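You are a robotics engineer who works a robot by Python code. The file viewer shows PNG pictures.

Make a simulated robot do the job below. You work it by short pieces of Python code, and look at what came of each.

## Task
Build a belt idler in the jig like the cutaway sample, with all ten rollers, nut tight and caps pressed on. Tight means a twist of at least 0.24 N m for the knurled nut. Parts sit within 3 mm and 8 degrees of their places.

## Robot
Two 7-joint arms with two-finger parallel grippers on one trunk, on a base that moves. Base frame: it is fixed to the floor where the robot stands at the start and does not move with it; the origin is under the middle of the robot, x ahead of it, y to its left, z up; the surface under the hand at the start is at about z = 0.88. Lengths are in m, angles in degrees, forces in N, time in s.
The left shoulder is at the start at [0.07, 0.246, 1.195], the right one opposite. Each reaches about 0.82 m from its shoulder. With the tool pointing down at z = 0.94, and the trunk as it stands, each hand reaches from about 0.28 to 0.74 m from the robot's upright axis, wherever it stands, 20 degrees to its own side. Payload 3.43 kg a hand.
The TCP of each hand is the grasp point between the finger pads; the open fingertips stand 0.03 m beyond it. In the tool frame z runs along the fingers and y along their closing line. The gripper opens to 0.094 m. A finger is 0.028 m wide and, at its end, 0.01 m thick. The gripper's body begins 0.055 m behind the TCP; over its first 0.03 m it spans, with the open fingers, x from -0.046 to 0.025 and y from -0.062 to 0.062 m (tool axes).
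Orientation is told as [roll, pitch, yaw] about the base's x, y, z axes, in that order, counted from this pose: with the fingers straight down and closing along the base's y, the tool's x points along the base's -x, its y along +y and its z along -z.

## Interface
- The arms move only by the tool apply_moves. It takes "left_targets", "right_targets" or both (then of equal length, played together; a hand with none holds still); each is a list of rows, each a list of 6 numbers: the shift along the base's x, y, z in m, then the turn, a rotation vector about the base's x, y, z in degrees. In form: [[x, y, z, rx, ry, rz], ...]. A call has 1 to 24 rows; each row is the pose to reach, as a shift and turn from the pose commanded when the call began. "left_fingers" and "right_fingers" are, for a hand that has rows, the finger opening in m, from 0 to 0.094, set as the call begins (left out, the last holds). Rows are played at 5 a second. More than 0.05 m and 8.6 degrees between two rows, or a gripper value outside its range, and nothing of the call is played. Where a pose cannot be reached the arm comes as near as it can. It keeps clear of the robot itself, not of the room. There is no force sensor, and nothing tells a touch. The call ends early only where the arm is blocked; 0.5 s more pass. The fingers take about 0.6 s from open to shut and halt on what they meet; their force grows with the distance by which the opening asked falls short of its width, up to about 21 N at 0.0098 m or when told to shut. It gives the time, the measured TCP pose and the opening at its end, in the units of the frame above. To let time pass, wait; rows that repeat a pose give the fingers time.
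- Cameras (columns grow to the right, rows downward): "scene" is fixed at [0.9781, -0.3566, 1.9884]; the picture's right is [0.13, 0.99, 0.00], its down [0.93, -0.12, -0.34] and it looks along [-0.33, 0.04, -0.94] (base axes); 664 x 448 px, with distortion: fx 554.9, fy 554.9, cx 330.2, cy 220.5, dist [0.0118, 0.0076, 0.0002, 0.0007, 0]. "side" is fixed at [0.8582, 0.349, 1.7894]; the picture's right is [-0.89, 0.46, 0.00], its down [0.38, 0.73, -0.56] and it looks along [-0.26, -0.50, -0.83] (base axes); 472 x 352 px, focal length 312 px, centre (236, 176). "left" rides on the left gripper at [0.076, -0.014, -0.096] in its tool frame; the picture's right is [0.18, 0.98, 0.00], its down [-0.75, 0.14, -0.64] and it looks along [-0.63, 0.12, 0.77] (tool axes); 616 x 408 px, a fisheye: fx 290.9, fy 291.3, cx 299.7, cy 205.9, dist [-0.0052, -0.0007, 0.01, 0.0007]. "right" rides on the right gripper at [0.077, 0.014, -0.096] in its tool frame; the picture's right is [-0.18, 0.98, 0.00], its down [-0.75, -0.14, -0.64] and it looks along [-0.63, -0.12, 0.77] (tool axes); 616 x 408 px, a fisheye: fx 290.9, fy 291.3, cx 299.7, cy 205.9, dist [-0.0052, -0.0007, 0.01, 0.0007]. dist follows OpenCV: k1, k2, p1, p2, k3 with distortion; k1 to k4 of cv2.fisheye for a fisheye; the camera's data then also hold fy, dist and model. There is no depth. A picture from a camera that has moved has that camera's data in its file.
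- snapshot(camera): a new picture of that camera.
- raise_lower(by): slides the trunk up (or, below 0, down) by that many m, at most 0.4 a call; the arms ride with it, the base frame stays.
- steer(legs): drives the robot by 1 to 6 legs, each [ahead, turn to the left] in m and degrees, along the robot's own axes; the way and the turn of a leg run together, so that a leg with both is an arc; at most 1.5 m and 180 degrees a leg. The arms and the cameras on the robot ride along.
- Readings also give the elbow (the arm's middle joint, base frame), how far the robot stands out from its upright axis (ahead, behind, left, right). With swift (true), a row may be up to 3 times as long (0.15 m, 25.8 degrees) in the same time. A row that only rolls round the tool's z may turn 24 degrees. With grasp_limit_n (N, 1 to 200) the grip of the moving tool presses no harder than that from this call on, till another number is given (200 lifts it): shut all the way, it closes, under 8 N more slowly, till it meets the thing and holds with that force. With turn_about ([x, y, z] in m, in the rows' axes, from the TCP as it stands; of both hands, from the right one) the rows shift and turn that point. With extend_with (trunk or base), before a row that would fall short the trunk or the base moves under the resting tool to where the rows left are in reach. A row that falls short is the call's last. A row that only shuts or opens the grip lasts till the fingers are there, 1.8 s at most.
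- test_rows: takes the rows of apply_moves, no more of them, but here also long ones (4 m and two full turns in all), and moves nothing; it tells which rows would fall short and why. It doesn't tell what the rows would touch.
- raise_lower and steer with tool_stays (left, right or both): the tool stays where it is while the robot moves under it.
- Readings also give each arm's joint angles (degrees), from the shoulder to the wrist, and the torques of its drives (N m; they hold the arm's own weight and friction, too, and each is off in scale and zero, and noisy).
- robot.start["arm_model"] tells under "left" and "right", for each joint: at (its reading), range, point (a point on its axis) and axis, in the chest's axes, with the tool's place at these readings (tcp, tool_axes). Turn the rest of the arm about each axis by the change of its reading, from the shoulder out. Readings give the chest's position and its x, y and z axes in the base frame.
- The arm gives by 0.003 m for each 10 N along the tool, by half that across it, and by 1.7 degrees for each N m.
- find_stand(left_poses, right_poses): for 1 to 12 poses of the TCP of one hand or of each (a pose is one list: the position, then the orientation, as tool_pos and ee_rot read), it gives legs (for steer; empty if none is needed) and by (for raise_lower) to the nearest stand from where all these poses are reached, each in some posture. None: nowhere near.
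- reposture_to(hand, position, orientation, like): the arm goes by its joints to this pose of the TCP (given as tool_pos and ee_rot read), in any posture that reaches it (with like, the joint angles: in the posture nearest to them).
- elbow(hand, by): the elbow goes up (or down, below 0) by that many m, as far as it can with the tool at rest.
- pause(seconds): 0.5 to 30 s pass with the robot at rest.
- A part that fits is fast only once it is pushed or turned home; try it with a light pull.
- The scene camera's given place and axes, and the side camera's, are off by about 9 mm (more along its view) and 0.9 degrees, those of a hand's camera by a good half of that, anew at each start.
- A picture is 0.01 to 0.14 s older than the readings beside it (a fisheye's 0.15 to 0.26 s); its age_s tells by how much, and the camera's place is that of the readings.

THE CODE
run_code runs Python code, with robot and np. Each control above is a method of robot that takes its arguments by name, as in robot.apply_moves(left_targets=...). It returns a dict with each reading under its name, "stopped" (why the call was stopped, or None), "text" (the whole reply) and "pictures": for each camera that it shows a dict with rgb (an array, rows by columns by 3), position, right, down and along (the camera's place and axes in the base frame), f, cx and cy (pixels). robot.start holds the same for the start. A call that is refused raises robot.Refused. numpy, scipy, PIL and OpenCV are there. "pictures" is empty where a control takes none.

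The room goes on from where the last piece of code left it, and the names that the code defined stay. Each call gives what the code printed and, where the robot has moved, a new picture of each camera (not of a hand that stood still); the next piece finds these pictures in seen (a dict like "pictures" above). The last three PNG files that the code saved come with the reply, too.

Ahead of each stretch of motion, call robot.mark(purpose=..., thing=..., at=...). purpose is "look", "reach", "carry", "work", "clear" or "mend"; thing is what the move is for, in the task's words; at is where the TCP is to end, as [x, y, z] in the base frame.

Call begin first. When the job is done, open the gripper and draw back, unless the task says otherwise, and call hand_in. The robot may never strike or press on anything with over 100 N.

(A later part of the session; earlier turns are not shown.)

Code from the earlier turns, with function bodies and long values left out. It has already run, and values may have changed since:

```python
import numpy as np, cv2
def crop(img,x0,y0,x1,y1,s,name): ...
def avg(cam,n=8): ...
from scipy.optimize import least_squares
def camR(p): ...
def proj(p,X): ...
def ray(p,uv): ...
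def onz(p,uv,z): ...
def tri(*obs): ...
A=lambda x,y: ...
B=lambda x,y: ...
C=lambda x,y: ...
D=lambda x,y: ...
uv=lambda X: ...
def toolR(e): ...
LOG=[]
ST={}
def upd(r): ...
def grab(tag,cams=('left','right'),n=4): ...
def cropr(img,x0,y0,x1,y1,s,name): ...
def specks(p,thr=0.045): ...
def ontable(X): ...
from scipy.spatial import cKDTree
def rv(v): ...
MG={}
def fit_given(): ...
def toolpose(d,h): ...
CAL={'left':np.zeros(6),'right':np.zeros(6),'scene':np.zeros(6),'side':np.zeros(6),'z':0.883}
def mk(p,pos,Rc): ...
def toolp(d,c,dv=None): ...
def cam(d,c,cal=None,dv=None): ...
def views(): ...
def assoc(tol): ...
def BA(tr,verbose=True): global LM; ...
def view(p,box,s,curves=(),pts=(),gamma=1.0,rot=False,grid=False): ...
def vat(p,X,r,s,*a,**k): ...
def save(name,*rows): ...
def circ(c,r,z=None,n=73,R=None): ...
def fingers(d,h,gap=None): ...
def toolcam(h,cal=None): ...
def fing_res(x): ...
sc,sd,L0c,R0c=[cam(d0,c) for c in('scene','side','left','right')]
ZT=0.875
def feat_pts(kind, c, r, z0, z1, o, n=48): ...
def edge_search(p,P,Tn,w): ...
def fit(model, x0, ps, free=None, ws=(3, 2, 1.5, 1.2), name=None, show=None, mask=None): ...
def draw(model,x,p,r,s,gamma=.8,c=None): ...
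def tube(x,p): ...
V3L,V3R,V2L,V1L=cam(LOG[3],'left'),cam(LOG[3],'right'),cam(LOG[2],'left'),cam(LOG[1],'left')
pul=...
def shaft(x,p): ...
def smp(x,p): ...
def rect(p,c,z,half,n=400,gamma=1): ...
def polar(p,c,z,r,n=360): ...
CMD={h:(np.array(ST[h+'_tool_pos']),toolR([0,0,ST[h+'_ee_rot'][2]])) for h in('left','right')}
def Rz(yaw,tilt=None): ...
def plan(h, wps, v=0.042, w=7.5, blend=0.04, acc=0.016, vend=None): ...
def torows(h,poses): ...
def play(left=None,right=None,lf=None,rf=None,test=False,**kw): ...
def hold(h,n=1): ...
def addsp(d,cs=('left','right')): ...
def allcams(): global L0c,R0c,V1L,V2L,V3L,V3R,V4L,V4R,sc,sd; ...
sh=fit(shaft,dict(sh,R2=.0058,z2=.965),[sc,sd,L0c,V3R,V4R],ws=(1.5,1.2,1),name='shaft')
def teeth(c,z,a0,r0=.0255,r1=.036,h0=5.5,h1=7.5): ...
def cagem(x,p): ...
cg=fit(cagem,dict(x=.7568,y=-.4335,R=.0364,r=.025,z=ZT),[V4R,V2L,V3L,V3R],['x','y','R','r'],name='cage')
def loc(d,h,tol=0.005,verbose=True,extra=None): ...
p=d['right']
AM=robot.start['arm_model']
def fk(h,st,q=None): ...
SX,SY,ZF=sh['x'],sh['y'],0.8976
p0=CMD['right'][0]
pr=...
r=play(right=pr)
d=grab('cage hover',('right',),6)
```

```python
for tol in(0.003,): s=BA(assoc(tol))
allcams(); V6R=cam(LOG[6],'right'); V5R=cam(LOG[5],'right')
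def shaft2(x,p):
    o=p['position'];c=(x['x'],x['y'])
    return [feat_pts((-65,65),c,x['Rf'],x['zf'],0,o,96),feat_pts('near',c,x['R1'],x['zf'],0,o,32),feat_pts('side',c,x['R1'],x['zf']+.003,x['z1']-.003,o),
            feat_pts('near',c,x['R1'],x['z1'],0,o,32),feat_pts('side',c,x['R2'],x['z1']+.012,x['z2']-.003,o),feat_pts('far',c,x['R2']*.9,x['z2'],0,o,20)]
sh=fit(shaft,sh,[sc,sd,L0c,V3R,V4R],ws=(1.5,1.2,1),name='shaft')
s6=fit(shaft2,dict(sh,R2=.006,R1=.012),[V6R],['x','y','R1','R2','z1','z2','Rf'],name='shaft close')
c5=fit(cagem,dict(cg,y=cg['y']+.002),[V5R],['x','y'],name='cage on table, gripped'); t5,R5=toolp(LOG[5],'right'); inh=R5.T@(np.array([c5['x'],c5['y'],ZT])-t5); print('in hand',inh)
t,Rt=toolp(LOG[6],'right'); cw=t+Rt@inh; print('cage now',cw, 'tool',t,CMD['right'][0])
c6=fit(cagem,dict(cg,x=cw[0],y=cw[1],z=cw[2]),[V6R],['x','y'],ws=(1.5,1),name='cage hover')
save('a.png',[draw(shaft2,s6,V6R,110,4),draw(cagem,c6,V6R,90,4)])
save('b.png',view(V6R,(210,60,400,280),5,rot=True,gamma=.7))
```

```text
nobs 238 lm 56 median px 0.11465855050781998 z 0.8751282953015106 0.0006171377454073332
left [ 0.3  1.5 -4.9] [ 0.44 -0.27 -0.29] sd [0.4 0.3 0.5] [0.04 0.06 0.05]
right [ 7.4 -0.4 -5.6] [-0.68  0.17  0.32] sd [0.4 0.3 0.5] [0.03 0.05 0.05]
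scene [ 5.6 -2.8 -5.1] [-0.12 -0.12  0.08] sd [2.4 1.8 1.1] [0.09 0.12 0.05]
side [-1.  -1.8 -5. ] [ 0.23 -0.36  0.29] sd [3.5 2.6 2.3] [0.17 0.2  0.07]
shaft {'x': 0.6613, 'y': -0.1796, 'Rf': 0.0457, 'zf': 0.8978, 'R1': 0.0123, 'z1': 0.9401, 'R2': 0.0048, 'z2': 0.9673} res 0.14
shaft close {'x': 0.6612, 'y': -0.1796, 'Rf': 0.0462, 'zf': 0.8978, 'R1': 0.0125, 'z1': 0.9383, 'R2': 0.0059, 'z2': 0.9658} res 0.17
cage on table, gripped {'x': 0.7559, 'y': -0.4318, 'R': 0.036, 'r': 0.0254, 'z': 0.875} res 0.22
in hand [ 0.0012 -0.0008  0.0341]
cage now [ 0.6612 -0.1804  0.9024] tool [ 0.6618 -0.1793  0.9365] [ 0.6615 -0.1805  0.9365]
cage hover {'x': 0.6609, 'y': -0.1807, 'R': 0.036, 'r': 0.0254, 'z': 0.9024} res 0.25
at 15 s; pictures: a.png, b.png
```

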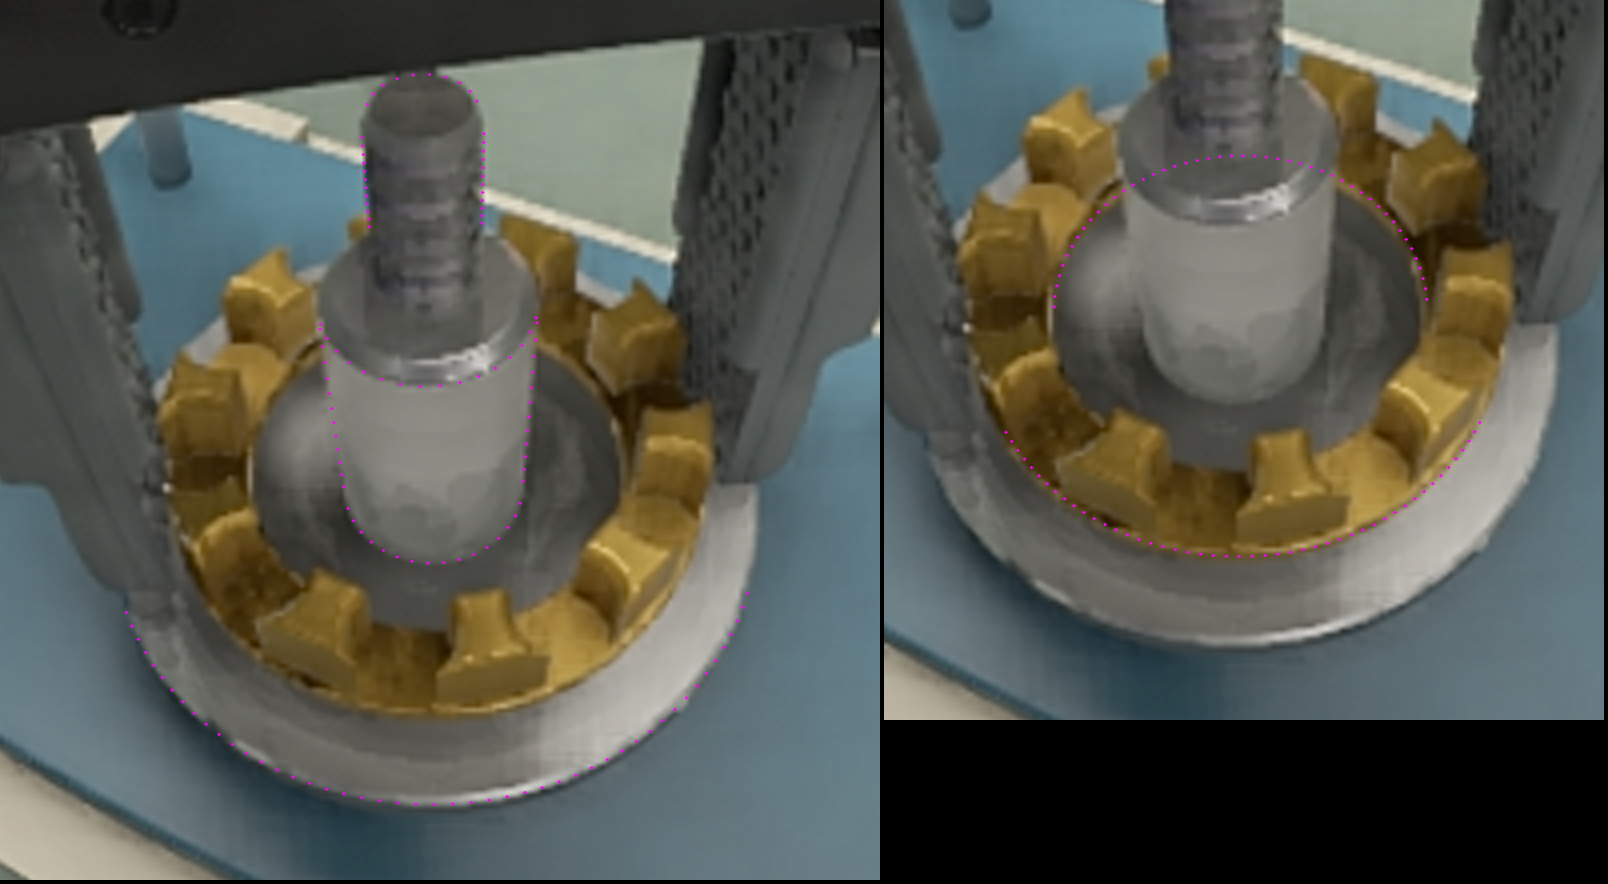

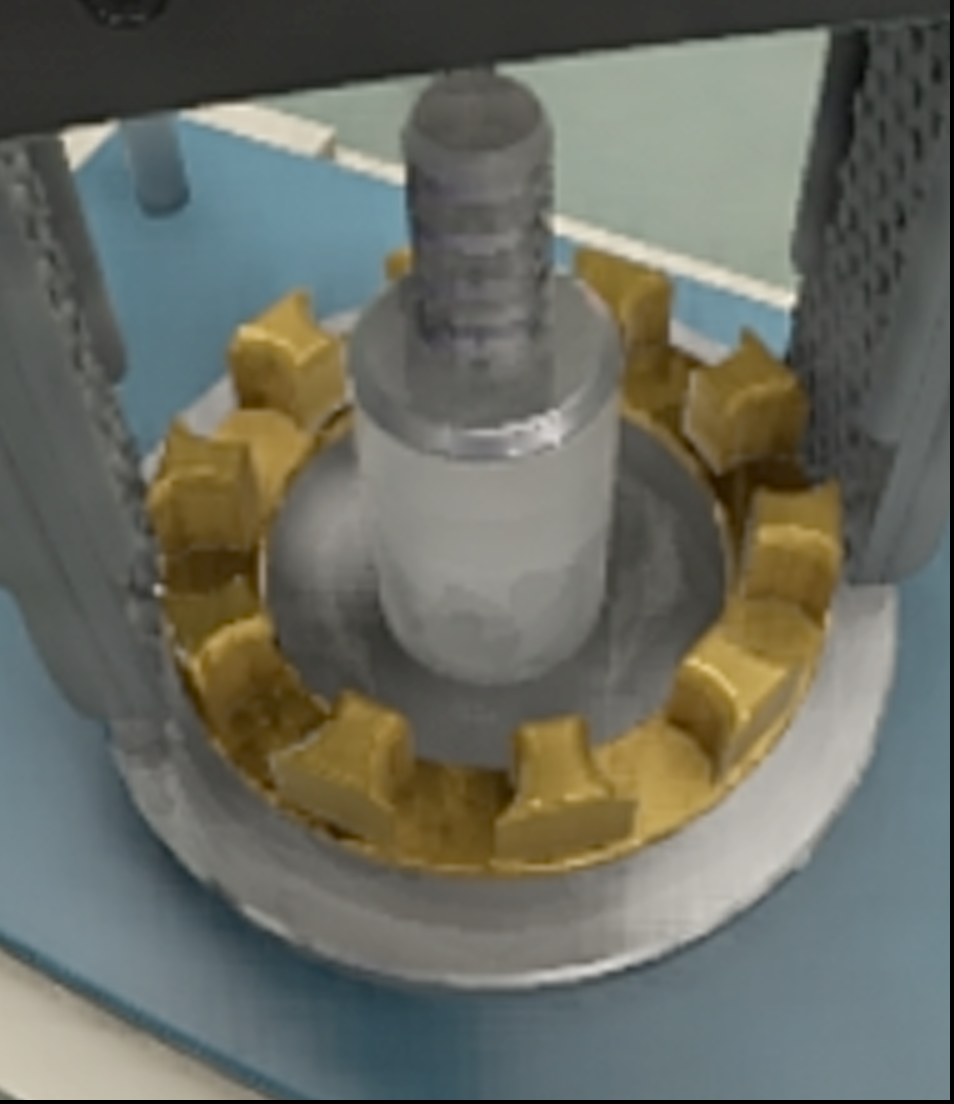

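```python
SX,SY,ZF=0.6612,-0.1796,0.8978
robot.mark(purpose='carry',thing='roller cage',at=[SX,SY,0.9316])
r=play(right=plan('right',[(CMD['right'][0]+[0.0002,0.0009,-0.0048],None,0.004)]))
d=grab('cage down',('right',),4)
t,Rt=loc(d,'right'); p=cam(d,'right')
s7=fit(shaft2,s6,[p],['x','y'],name='shaft'); cw=t+Rt@inh; print(cw)
c7=fit(cagem,dict(cg,x=cw[0],y=cw[1],z=ZF),[p],['x','y'],ws=(1.5,1),name='cage')
```

```text
right n 2 pos [0.6626, -0.1787, 0.9335] err [0.9 0.9 1.8] rot [0.0, 0.0, 25.1] gap 0.0731 t 16.1
right specks 14 dv [-0.8 -0.2 -1.4] [-0.    0.01  0.02] pos [ 0.6616 -0.1788  0.9324] vs cmd [-0.1  0.8  0.7] res 0.1
shaft {'x': 0.6612, 'y': -0.1794, 'Rf': 0.0462, 'zf': 0.8978, 'R1': 0.0125, 'z1': 0.9383, 'R2': 0.0059, 'z2': 0.9658} res 0.19
[ 0.6609 -0.1799  0.8983]
cage {'x': 0.6607, 'y': -0.1804, 'R': 0.036, 'r': 0.0254, 'z': 0.8978} res 0.27
at 16 s; pictures: scene, right, side
```

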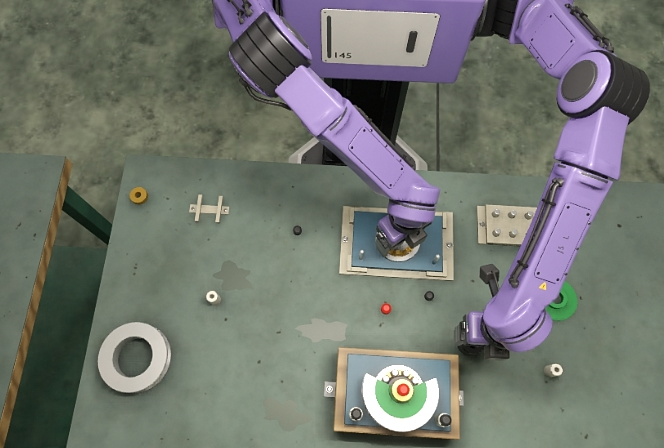

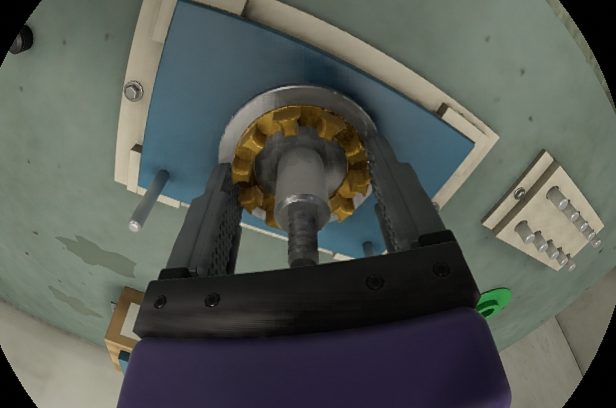

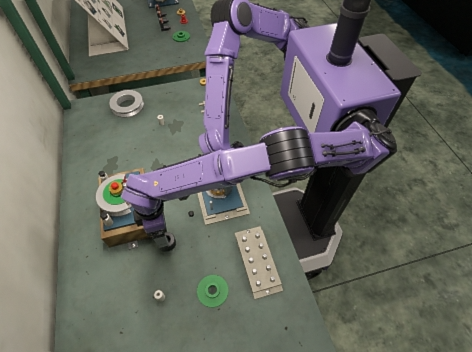

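```python
p=toolcam('right')
for u in [(386,135),(402,133.5),(408,141),(417,157),(431,160.5),(450,192),(470,224)]:
    dd=ray(p,u)[0];o=p['position'];X=o+dd*(0.014-o[0])/dd[0];print(u,np.round((X-[0,.047,0.03])*1e3,1))
pul=fit(tube,pul,[sc,sd,V3R,V3L,V4R],['x','y','z1','R','r'],name='pulley')
PY=35; ey=np.array([np.cos(np.radians(PY+90)),np.sin(np.radians(PY+90)),0])
G=np.array([pul['x'],pul['y'],0])+0.0498*ey; print(G)
p0=CMD['right'][0]
pr=plan('right',[((p0[0],p0[1],1.02),25.1,0.035),((p0[0]+.03,p0[1]-.12,1.03),28),((G[0]-.01,G[1]+.05,1.01),PY),((G[0],G[1],0.96),PY)],blend=0.03)
play(right=pr+[(np.array([G[0],G[1],0.915]),Rz(PY))],test=True)
```

```text
(386, 135) [14.  -0.1  0.9]
(402, 133.5) [14.   8.5  0.3]
(408, 141) [14.   8.9 -8.3]
(417, 157) [ 14.    8.2 -23.8]
(431, 160.5) [ 14.   13.4 -28.1]
(450, 192) [ 14.   12.6 -51. ]
(470, 224) [ 14.   12.8 -69.1]
pulley {'x': 0.8263, 'y': -0.7195, 'z1': 0.9056, 'R': 0.065, 'r': 0.0373, 'noside': 1.0} res 0.25
[ 0.7977 -0.6787  0.    ]
19 rows; every row is in reach
at 16 s; pictures: scene, side
```

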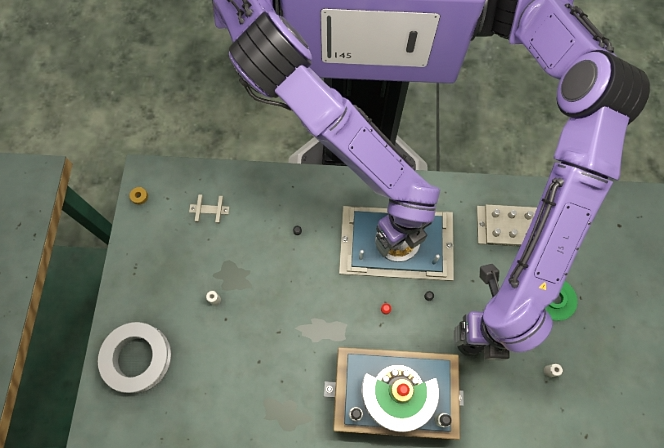

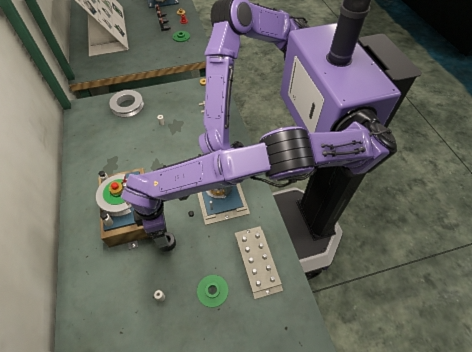

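```python
robot.mark(purpose='clear',thing='roller cage',at=[SX,SY,1.02])
r=play(right=hold('right'),rf=0.086)
d=grab('cage released',('right',),4); t,Rt=loc(d,'right'); p=cam(d,'right')
s7=fit(shaft2,s6,[p],['x','y'],name='shaft')
c7=fit(cagem,c7,[p],['x','y','R','r'],ws=(1.5,1),name='cage')
save('a.png',draw(cagem,c7,p,90,5))
robot.mark(purpose='reach',thing='pulley',at=[G[0],G[1],0.96])
r=play(right=pr)
d=grab('above pulley',('right','scene'),6); t,Rt=loc(d,'right'); p=cam(d,'right')
pu2=fit(tube,pul,[p],['x','y','R','r'],name='pulley')
save('b.png',view(p,(80,20,420,260),4,[circ([pu2['x'],pu2['y'],pu2['z1']],pu2['R']),circ([pu2['x'],pu2['y'],pu2['z1']],pu2['r'])],rot=True))
```

```text
right n 1 pos [0.6629, -0.1788, 0.9334] err [1.2 0.8 1.7] rot [0.0, 0.0, 25.1] gap 0.0864 t 16.7
right specks 16 dv [-0.6 -0.2 -1.4] [0.01 0.02 0.  ] pos [ 0.662  -0.179   0.9323] vs cmd [0.3 0.6 0.6] res 0.16
shaft {'x': 0.6611, 'y': -0.1792, 'Rf': 0.0462, 'zf': 0.8978, 'R1': 0.0125, 'z1': 0.9383, 'R2': 0.0059, 'z2': 0.9658} res 0.18
cage {'x': 0.6602, 'y': -0.1802, 'R': 0.0359, 'r': 0.0254, 'z': 0.8978} res 0.15
right n 18 pos [0.7971, -0.6767, 0.9596] err [-0.6  2.  -0.4] rot [0.1, -0.3, 35.1] gap 0.0867 t 20.9
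right specks 7 dv [ 1.2 -0.5 -0.2] [-0.    0.01 -0.02] pos [ 0.7979 -0.6781  0.9594] vs cmd [ 0.2  0.6 -0.6] res 0.1
pulley {'x': 0.8268, 'y': -0.7188, 'z1': 0.9056, 'R': 0.0652, 'r': 0.0378, 'noside': 1.0} res 0.28
at 21 s; pictures: scene, right, side, a.png, b.png
```

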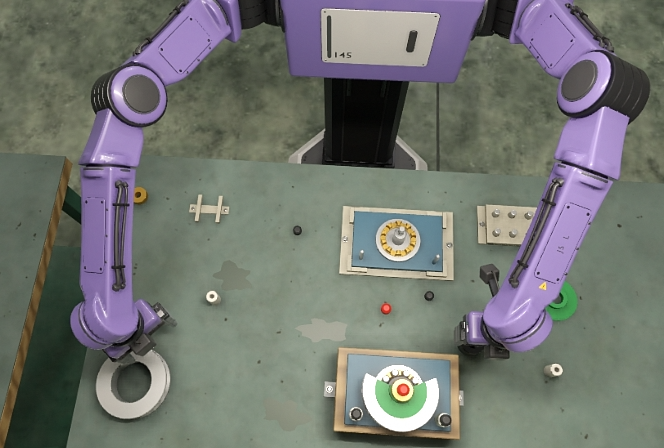

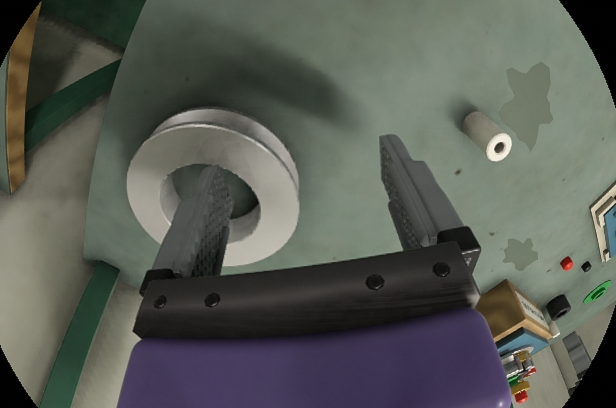

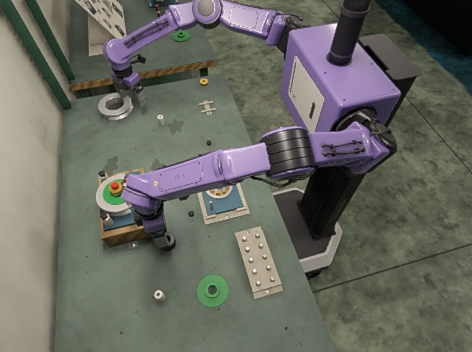

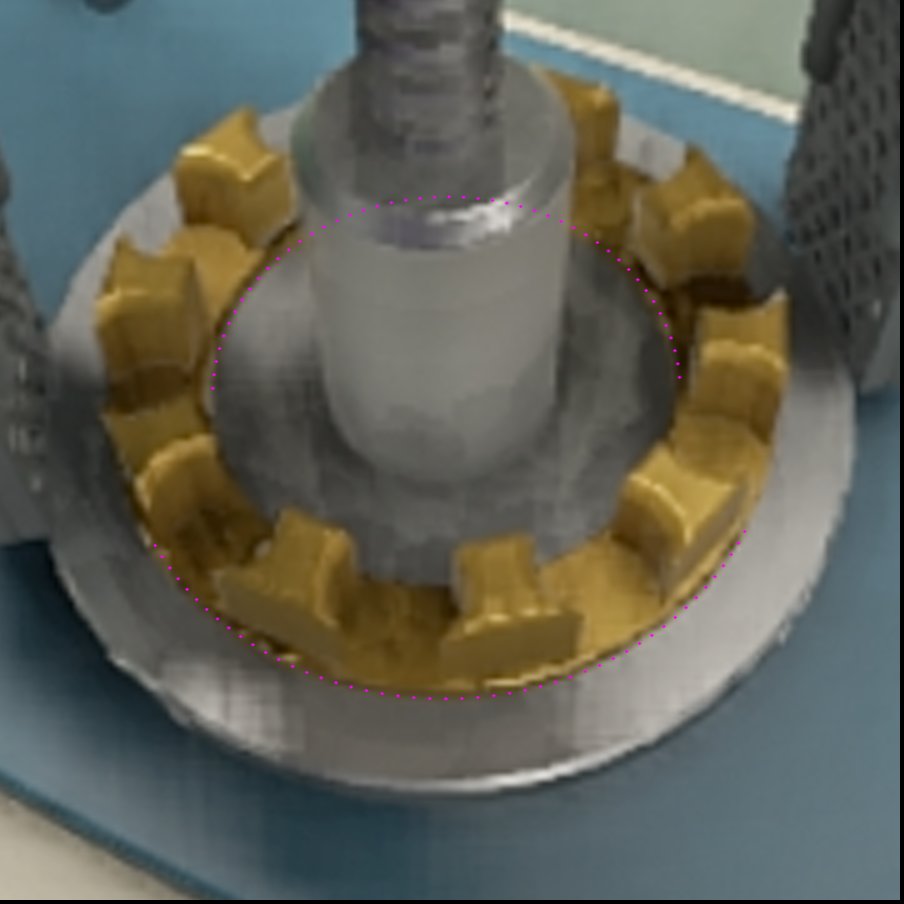

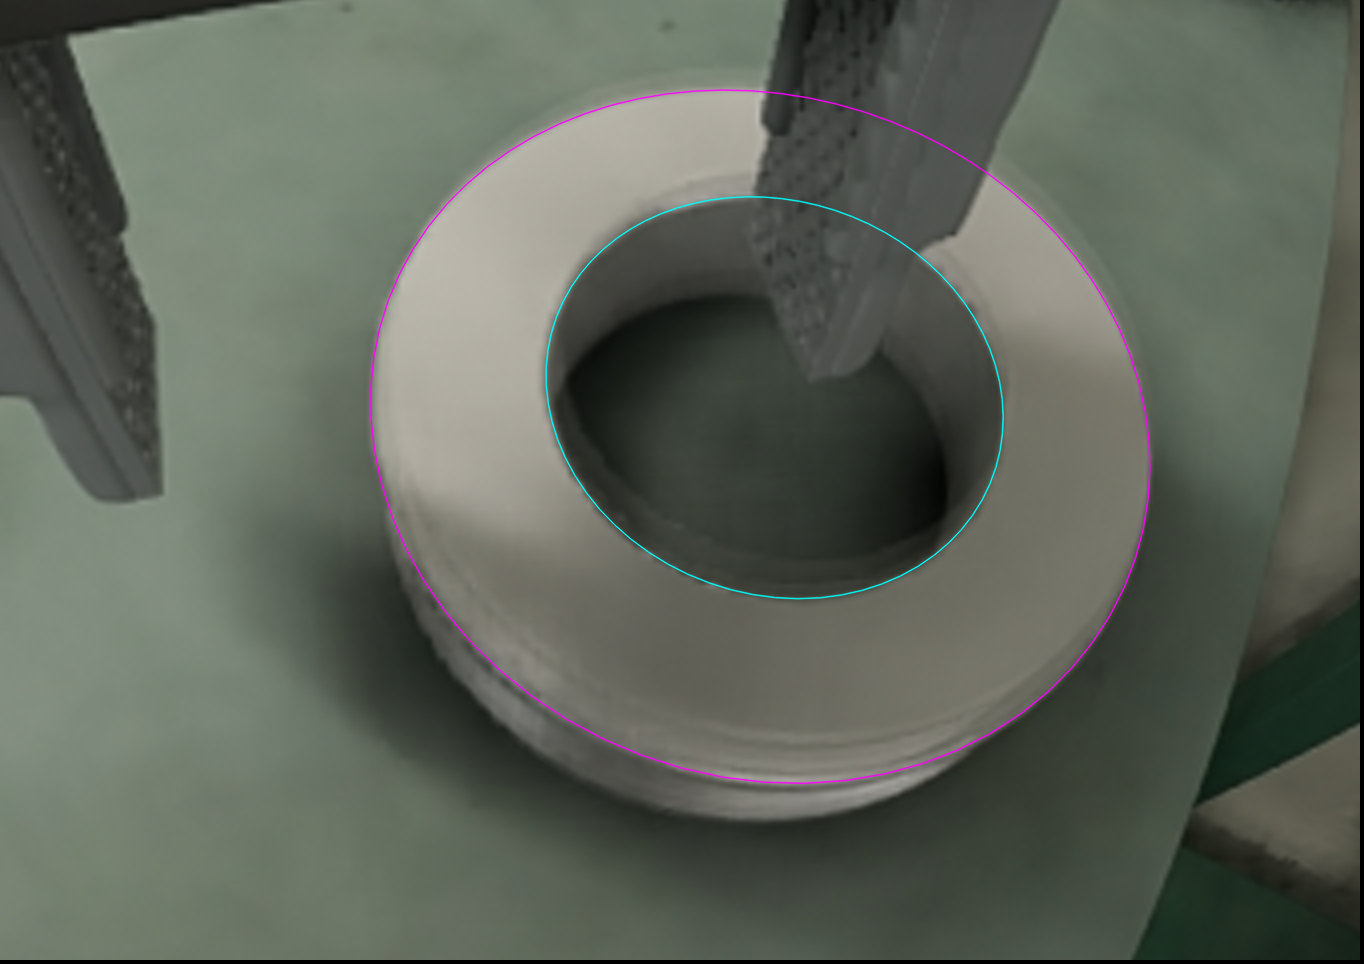

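```python
a=[robot.snapshot(camera='right')['pictures']['right'] for i in range(3)]
print([np.abs(a[i]['rgb'].astype(float)-a[2]['rgb']).mean() for i in range(2)],[q['age_s'] for q in a])
d=grab('pulley moved',('right','scene','side'),5); t,Rt=loc(d,'right'); p=cam(d,'right')
X=onz(p,[(210,200)],0.9056)[0];print(X,onz(cam(d,'scene'),[(131,384)],0.9056))
pu2=fit(tube,dict(pul,x=X[0],y=X[1]),[p,cam(d,'scene'),cam(d,'side')],['x','y','z1'],ws=(6,4,3,2,1.5),name='pulley')
save('b.png',[draw(tube,pu2,p,110,4),draw(tube,pu2,cam(d,'scene'),55,5)])
save('a.png',[view(sc,(0,140,664,448),2)],[view(cam(d,'scene'),(0,140,664,448),2)])
```

```text
[np.float64(2.8675396294881588), np.float64(2.4158523257787965)] [0.203, 0.203, 0.203]
right specks 7 dv [ 1.5 -0.9 -1.5] [-0.02  0.   -0.02] pos [ 0.7983 -0.6785  0.958 ] vs cmd [ 0.6  0.2 -2. ] res 0.12
[ 0.8577 -0.7211  0.9056] [[ 0.8767 -0.7216  0.9056]]
pulley {'x': 0.855, 'y': -0.722, 'z1': 0.9076, 'R': 0.065, 'r': 0.0373, 'noside': 1.0} res 0.32
at 21 s; pictures: b.png, a.png
```

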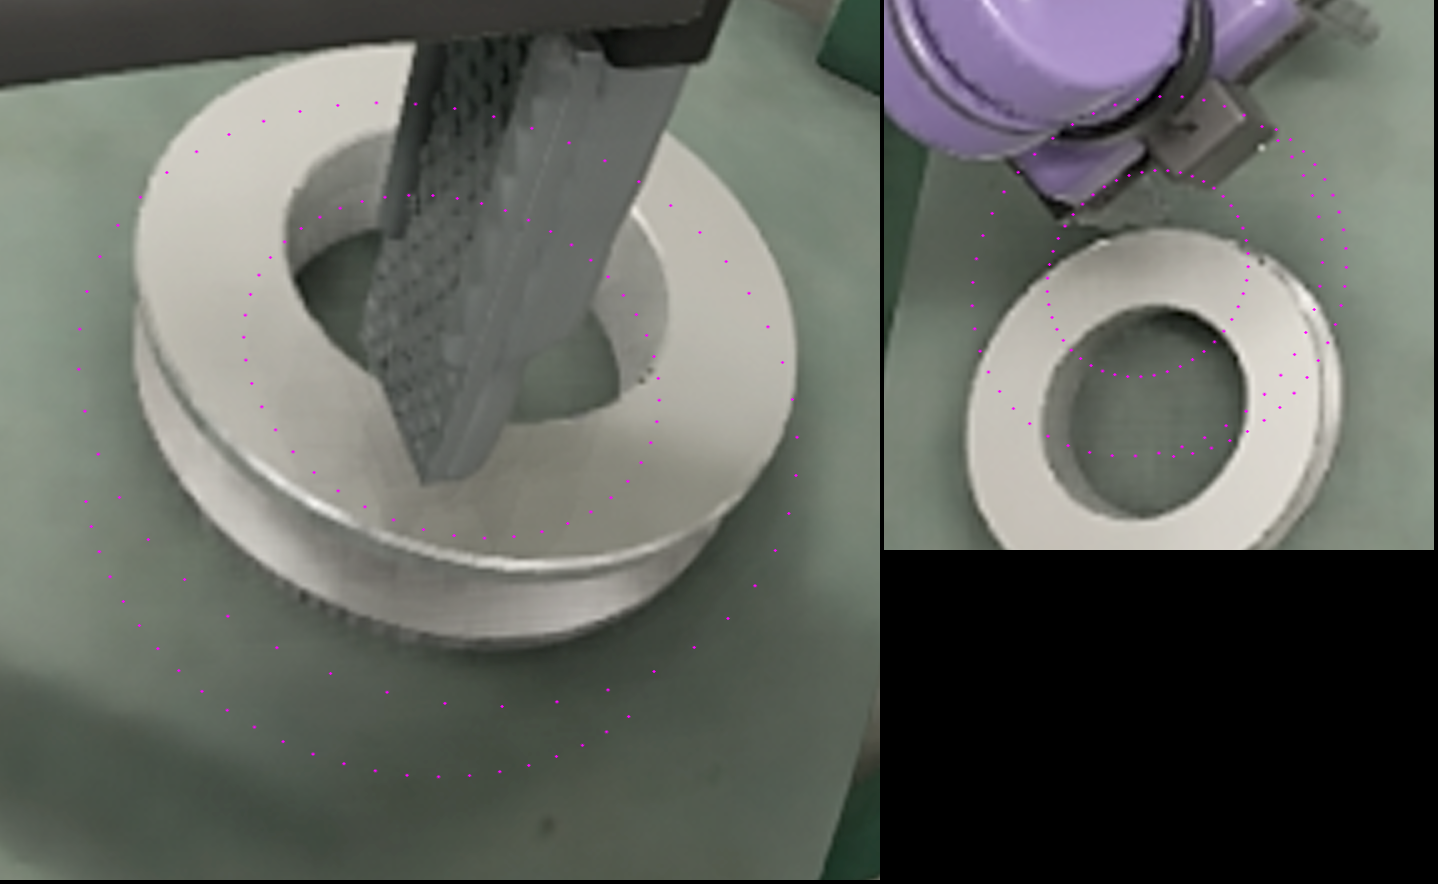

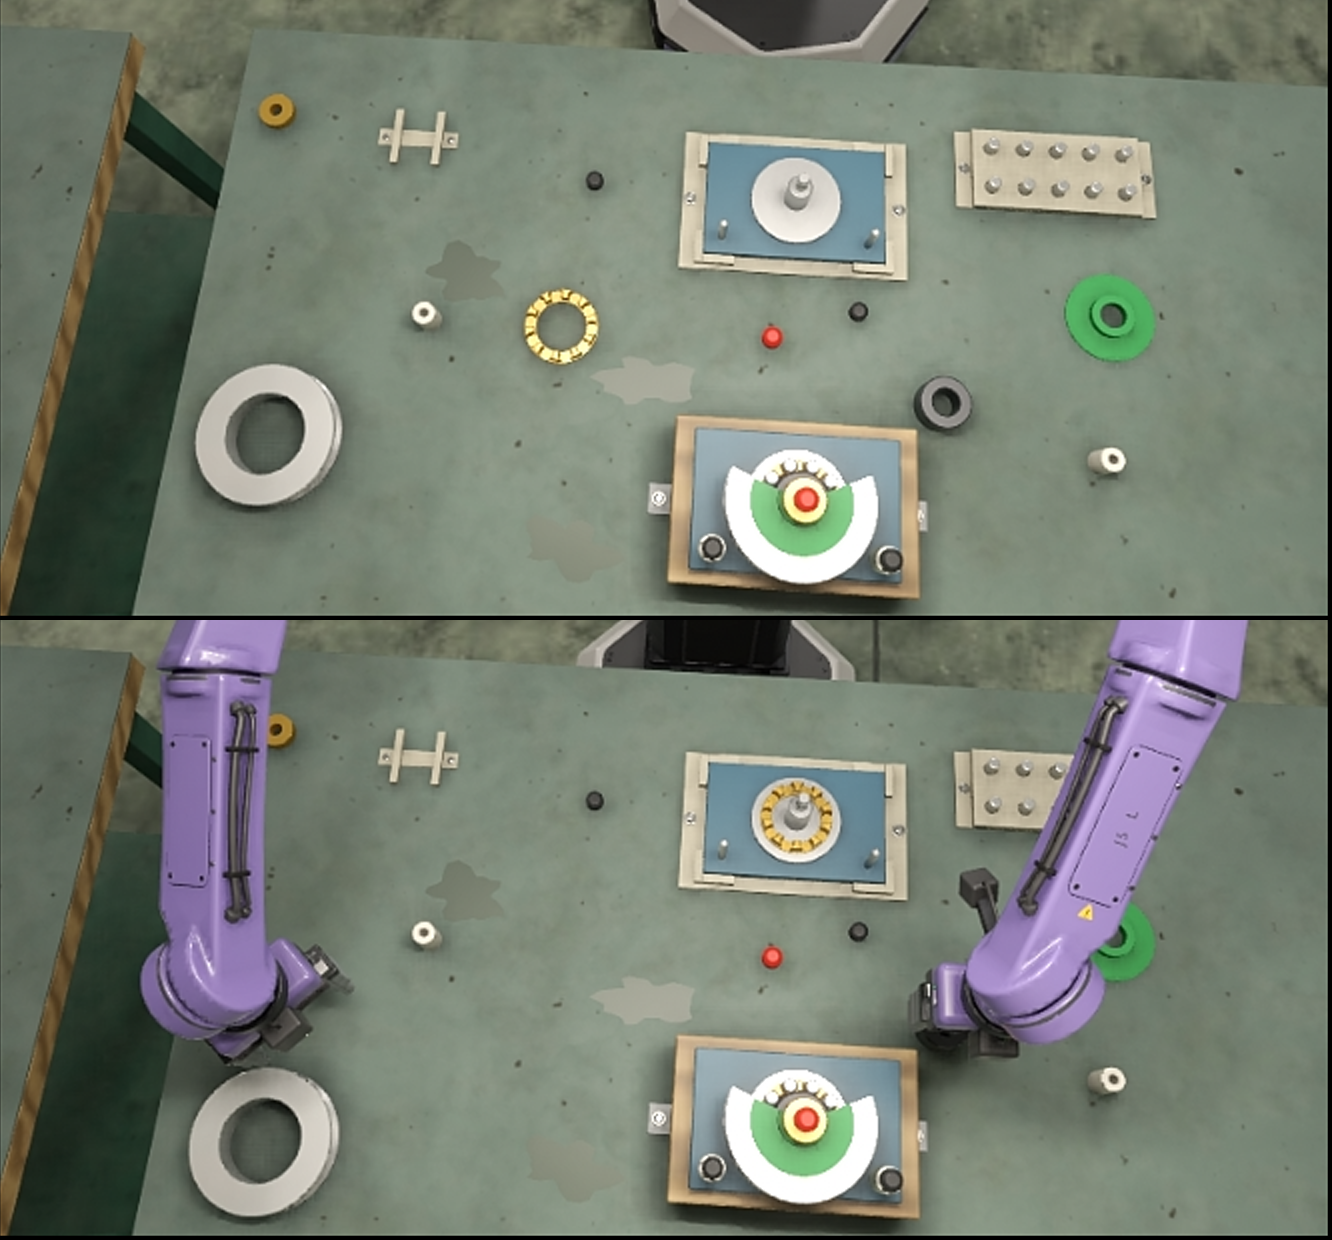

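```python
scp=cam(d,'scene'); X=onz(scp,[(130,401.5)],0.9056)[0]; print(X)
pu2=fit(tube,dict(pul,x=X[0],y=X[1]),[p,scp,cam(d,'side')],['x','y','z1'],ws=(4,3,2,1.5),name='pulley')
save('b.png',[draw(tube,pu2,p,100,4),draw(tube,pu2,scp,45,5)])
PY=50; ey=np.array([np.cos(np.radians(PY+90)),np.sin(np.radians(PY+90)),0])
G=np.array([pu2['x'],pu2['y'],0])+0.0498*ey; print(G)
r=play(right=plan('right',[((G[0],G[1],0.96),PY),((G[0],G[1],0.917),PY)]),test=True)
for e in(10,14,17,20):
    a=np.radians(-10.8+e); s_=np.array([.2366,-.171])+np.array([[np.cos(a),-np.sin(a)],[np.sin(a),np.cos(a)]])@[.07,-.246]
    print(e,np.linalg.norm(np.r_[G[:2]-s_,0.917+.19-1.195]))
```

```text
[ 0.9076 -0.7237  0.9056]
pulley {'x': 0.9043, 'y': -0.7248, 'z1': 0.9055, 'R': 0.065, 'r': 0.0373, 'noside': 1.0} res 0.29
[ 0.8661 -0.6928  0.    ]
6 rows; right hand would fall short: row 2, 3, 4, 5, 6 (row 2: the arm is stretched; short by 0.003 m and 1.0 degrees; no clear posture reaches the last pose from here; it does with the base 0.1 m ahead and 0.0 to the left; it does with the tool turned by [-19.0, -23.0, 0.0] degrees about the base axes; with extend_with the robot looks for a place from which the rows are in reach)
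10 0.6325982174336782
14 0.6198135135633167
17 0.6109820752153299
20 0.6028591182555623
at 21 s; pictures: scene, side, b.png
```

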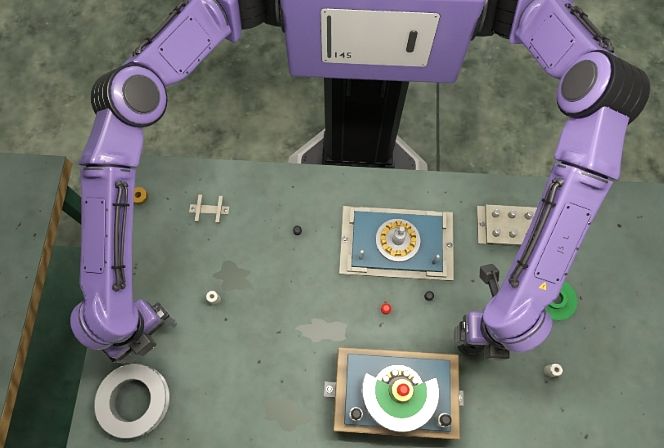

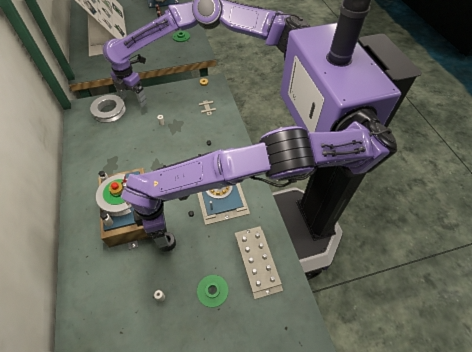

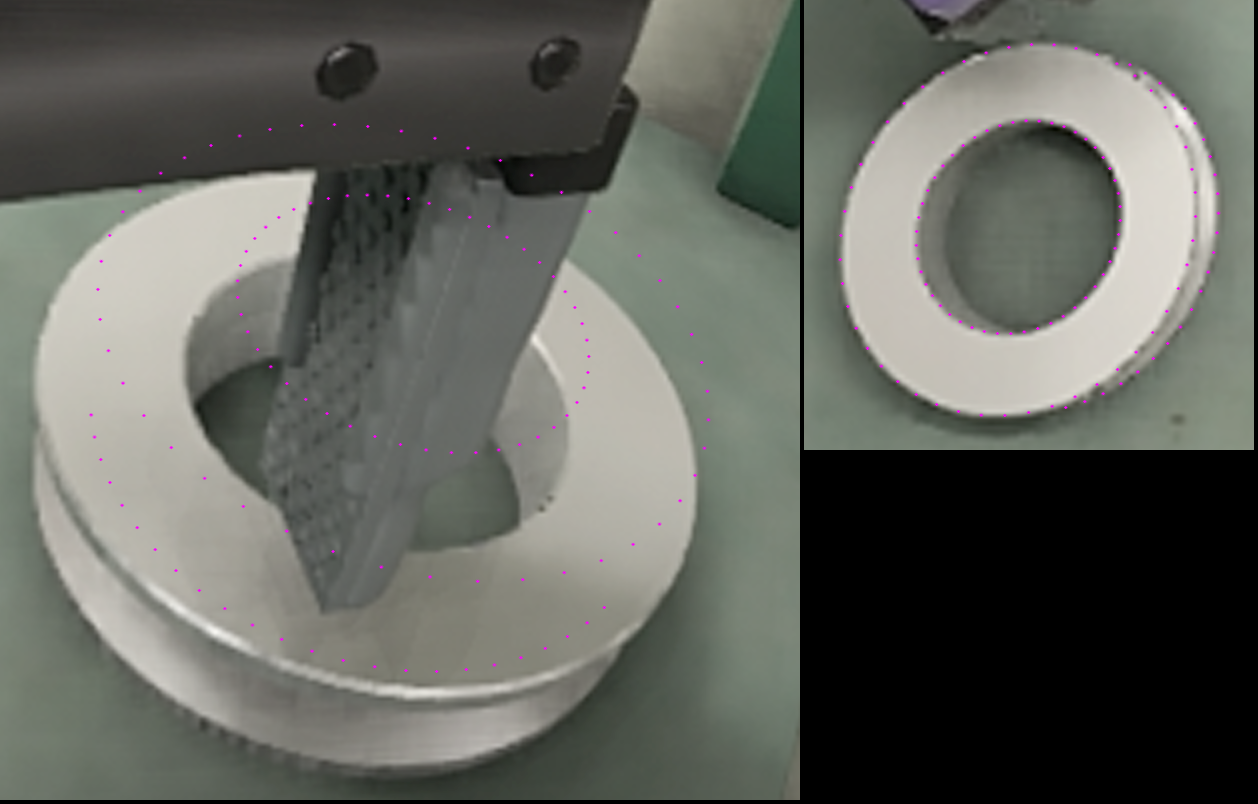

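```python
robot.mark(purpose='reach',thing='pulley',at=[G[0],G[1],0.96])
r=upd(robot.steer(legs=[[0,20]],tool_stays='right')); print(r['text'])
d=grab('turned',('left','right','scene','side'),5)
for h in('left','right'):
    t,Rt=loc(d,h); CMD[h]=(t,Rz(np.degrees(np.arctan2(-Rt[1,0],-Rt[0,0]))))
p=cam(d,'right');scp=cam(d,'scene')
pu2=fit(tube,pu2,[scp,cam(d,'side')],['x','y'],ws=(6,4,3,2,1.5),name='pulley')
pu2=fit(tube,pu2,[p,scp,cam(d,'side')],['x','y'],ws=(3,2,1.5),name='pulley')
save('b.png',[draw(tube,pu2,p,100,4),draw(tube,pu2,scp,45,5)])
```

```text
clock: 25.2
left_tool_pos: [0.8133, 0.1393, 0.9945]
left_ee_rot: [0.0, 0.1, 8.8]
left_finger_gap: 0.0699
left_joint angles: [122.3, 13.0, 24.2, 68.5, -11.3, -72.2, 39.1]
left_joint torques: [19.63, -1.18, 5.43, -6.62, -0.06, 0.11, 0.07]
left_elbow: [0.5141, 0.1768, 1.3225]
right_tool_pos: [0.7969, -0.6796, 0.9588]
right_ee_rot: [0.1, -0.1, 35.1]
right_finger_gap: 0.0867
right_joint angles: [139.4, 69.2, 15.2, 75.3, -43.1, -81.4, -11.8]
right_joint torques: [13.43, -10.83, 6.54, -3.35, -0.05, -0.2, -0.06]
right_elbow: [0.478, -0.6521, 1.2628]
trunk travel left (down, up): [-0.774, 0.066]
robot x, y, heading: [0.2389, -0.1709, 8.6]
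stands out: [0.678, 0.272, 0.369, 0.65]
chest position: [0.2377, -0.1698, 1.1945]
chest axes: [[0.9874, 0.1581, -0.0002], [-0.1581, 0.9874, 0.0], [0.0002, 0.0, 1.0]]
left specks 8 dv [ 0.1  0.3 -0.3] [-0.01 -0.01  0.07] pos [0.8133 0.1388 0.9942] vs cmd [-70.5 214.4  -0.8] res 0.17
right specks 7 dv [ 1.7  0.6 -0.4] [-0.01 -0.   -0.02] pos [ 0.7983 -0.6795  0.9589] vs cmd [ 0.6 -0.8 -1.1] res 0.1
pulley {'x': 0.8957, 'y': -0.727, 'z1': 0.9055, 'R': 0.065, 'r': 0.0373, 'noside': 1.0} res 0.36
pulley {'x': 0.8954, 'y': -0.7272, 'z1': 0.9055, 'R': 0.065, 'r': 0.0373, 'noside': 1.0} res 0.37
at 25 s; pictures: scene, left, side, b.png
```

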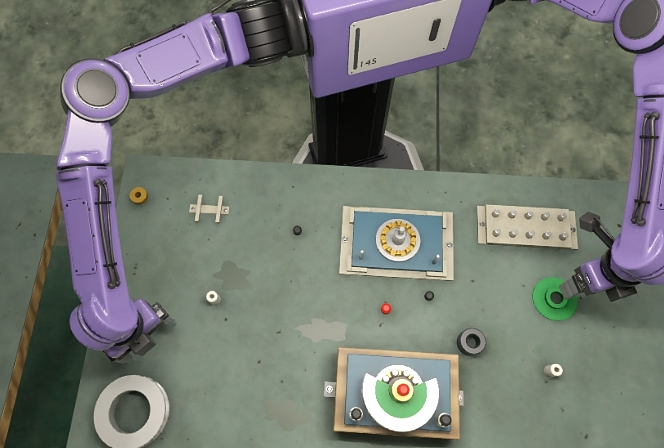

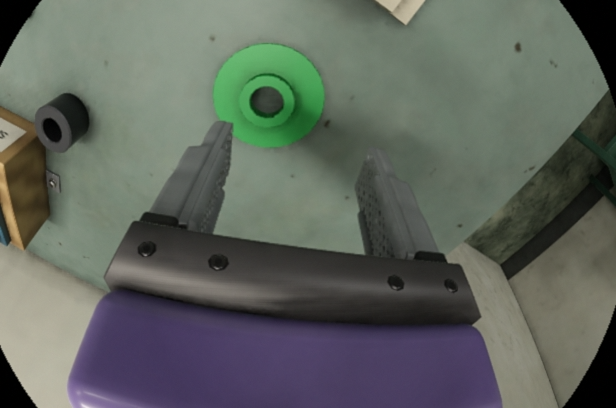

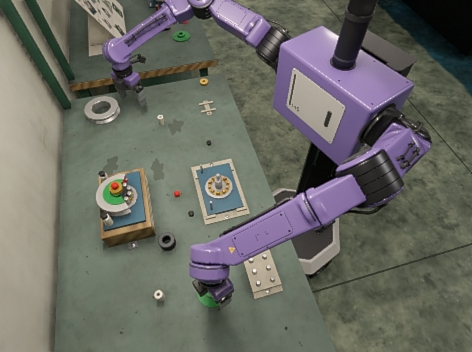

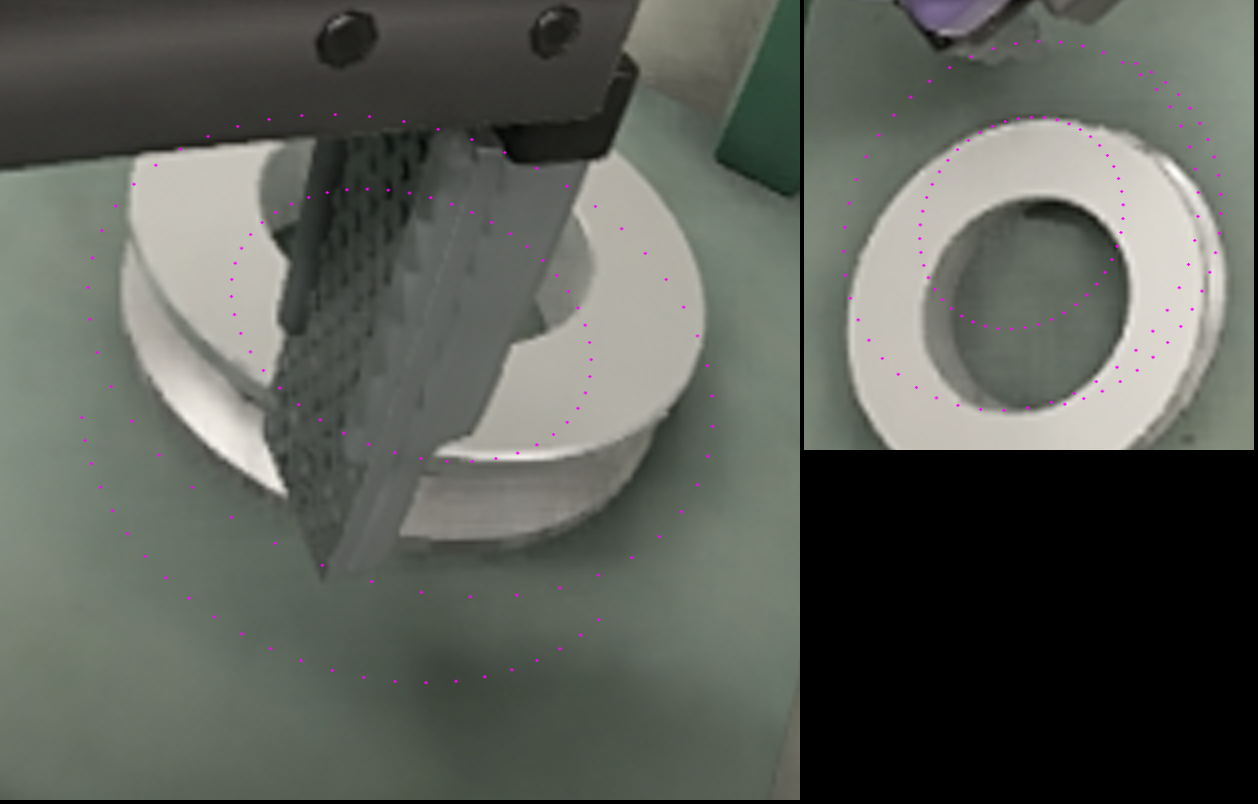

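```python
X=onz(scp,[(129,413)],0.9056)[0]; print(X)
pu2=fit(tube,dict(pu2,x=X[0],y=X[1]),[scp,cam(d,'side')],['x','y'],ws=(4,3,2,1.5),name='pulley')
pu2=fit(tube,pu2,[p,scp,cam(d,'side')],['x','y'],ws=(3,2,1.5),name='pulley')
save('b.png',[draw(tube,pu2,p,100,4),draw(tube,pu2,scp,45,5)])
a=np.radians(9.1); s_=np.array([.2377,-.1698])+np.array([[np.cos(a),-np.sin(a)],[np.sin(a),np.cos(a)]])@[.07,-.246]
for PY in(50,60):
    ey=np.array([np.cos(np.radians(PY+90)),np.sin(np.radians(PY+90)),0])
    G=np.array([pu2['x'],pu2['y'],0])+0.0498*ey; print(G,np.linalg.norm(np.r_[G[:2]-s_,0.917+.19-1.195]))
    r=play(right=plan('right',[((G[0],G[1],0.96),PY),((G[0],G[1],0.917),PY)]),test=True)
```

```text
[ 0.9275 -0.7257  0.9056]
pulley {'x': 0.9245, 'y': -0.7261, 'z1': 0.9055, 'R': 0.065, 'r': 0.0373, 'noside': 1.0} res 0.25
pulley {'x': 0.9248, 'y': -0.7257, 'z1': 0.9055, 'R': 0.065, 'r': 0.0373, 'noside': 1.0} res 0.25
[ 0.8867 -0.6937  0.    ] 0.6210015708388248
6 rows; every row is in reach
[ 0.8817 -0.7008  0.    ] 0.6200684766360293
7 rows; every row is in reach
at 25 s; pictures: scene, side, b.png
```

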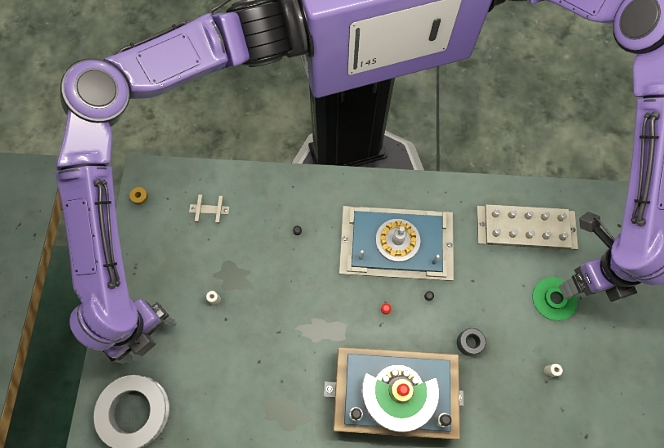

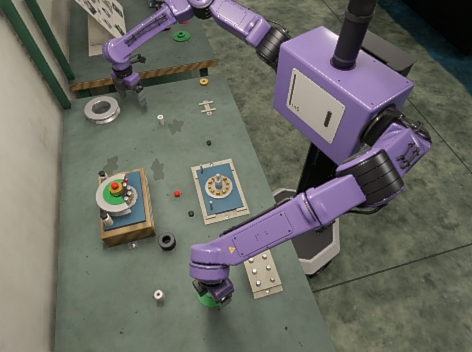

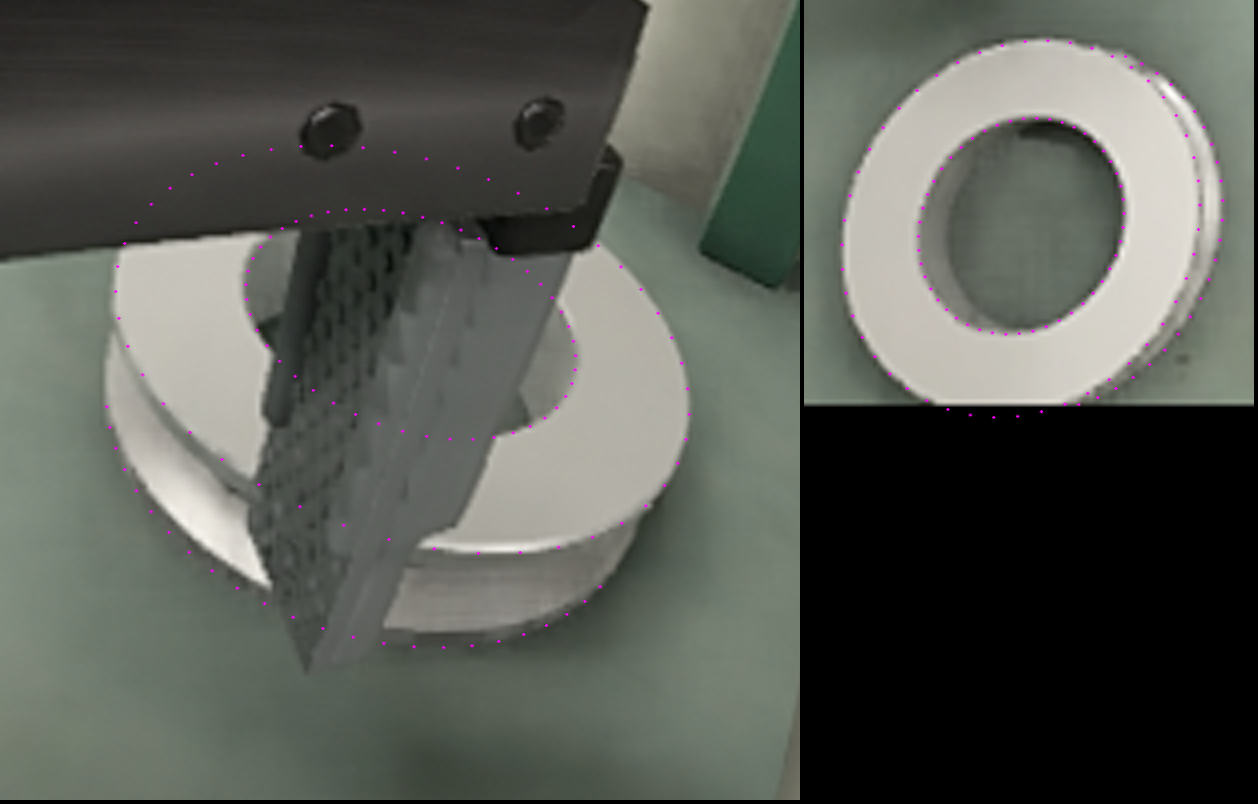

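```python
PY=55; ey=np.array([np.cos(np.radians(PY+90)),np.sin(np.radians(PY+90)),0])
G=np.array([pu2['x'],pu2['y'],0])+0.0498*ey
robot.mark(purpose='reach',thing='pulley',at=[G[0],G[1],0.9175])
r=play(right=plan('right',[((G[0]-.004,G[1],0.96),PY),((G[0],G[1],0.947),PY)]),rf=0.052)
d=grab('above pulley 2',('right','scene'),4); t,Rt=loc(d,'right'); p=cam(d,'right')
pu3=fit(tube,pu2,[p],['x','y'],name='pulley')
print('in tool',Rt.T@(np.array([pu3['x'],pu3['y'],pu3['z1']])-t), r['right_joint angles'])
save('b.png',draw(tube,pu3,p,120,4))
```

```text
right n 6 pos [0.8825, -0.6954, 0.9492] err [-1.5  1.7  2.2] rot [0.0, -0.3, 54.7] gap 0.0517 t 26.9
right specks 3 dv [ 0.2 -0.4 -0.1] [ 0.    0.   -0.01] pos [ 0.8832 -0.6963  0.9492] vs cmd [-0.8  0.8  2.2] res 0.14
pulley {'x': 0.9249, 'y': -0.7241, 'z1': 0.9055, 'R': 0.065, 'r': 0.0373, 'noside': 1.0} res 0.41
in tool [-0.0012 -0.0501  0.0437] [102.2, 49.3, 34.0, 33.3, -19.1, -87.6, -47.0]
at 27 s; pictures: scene, right, side, b.png
```

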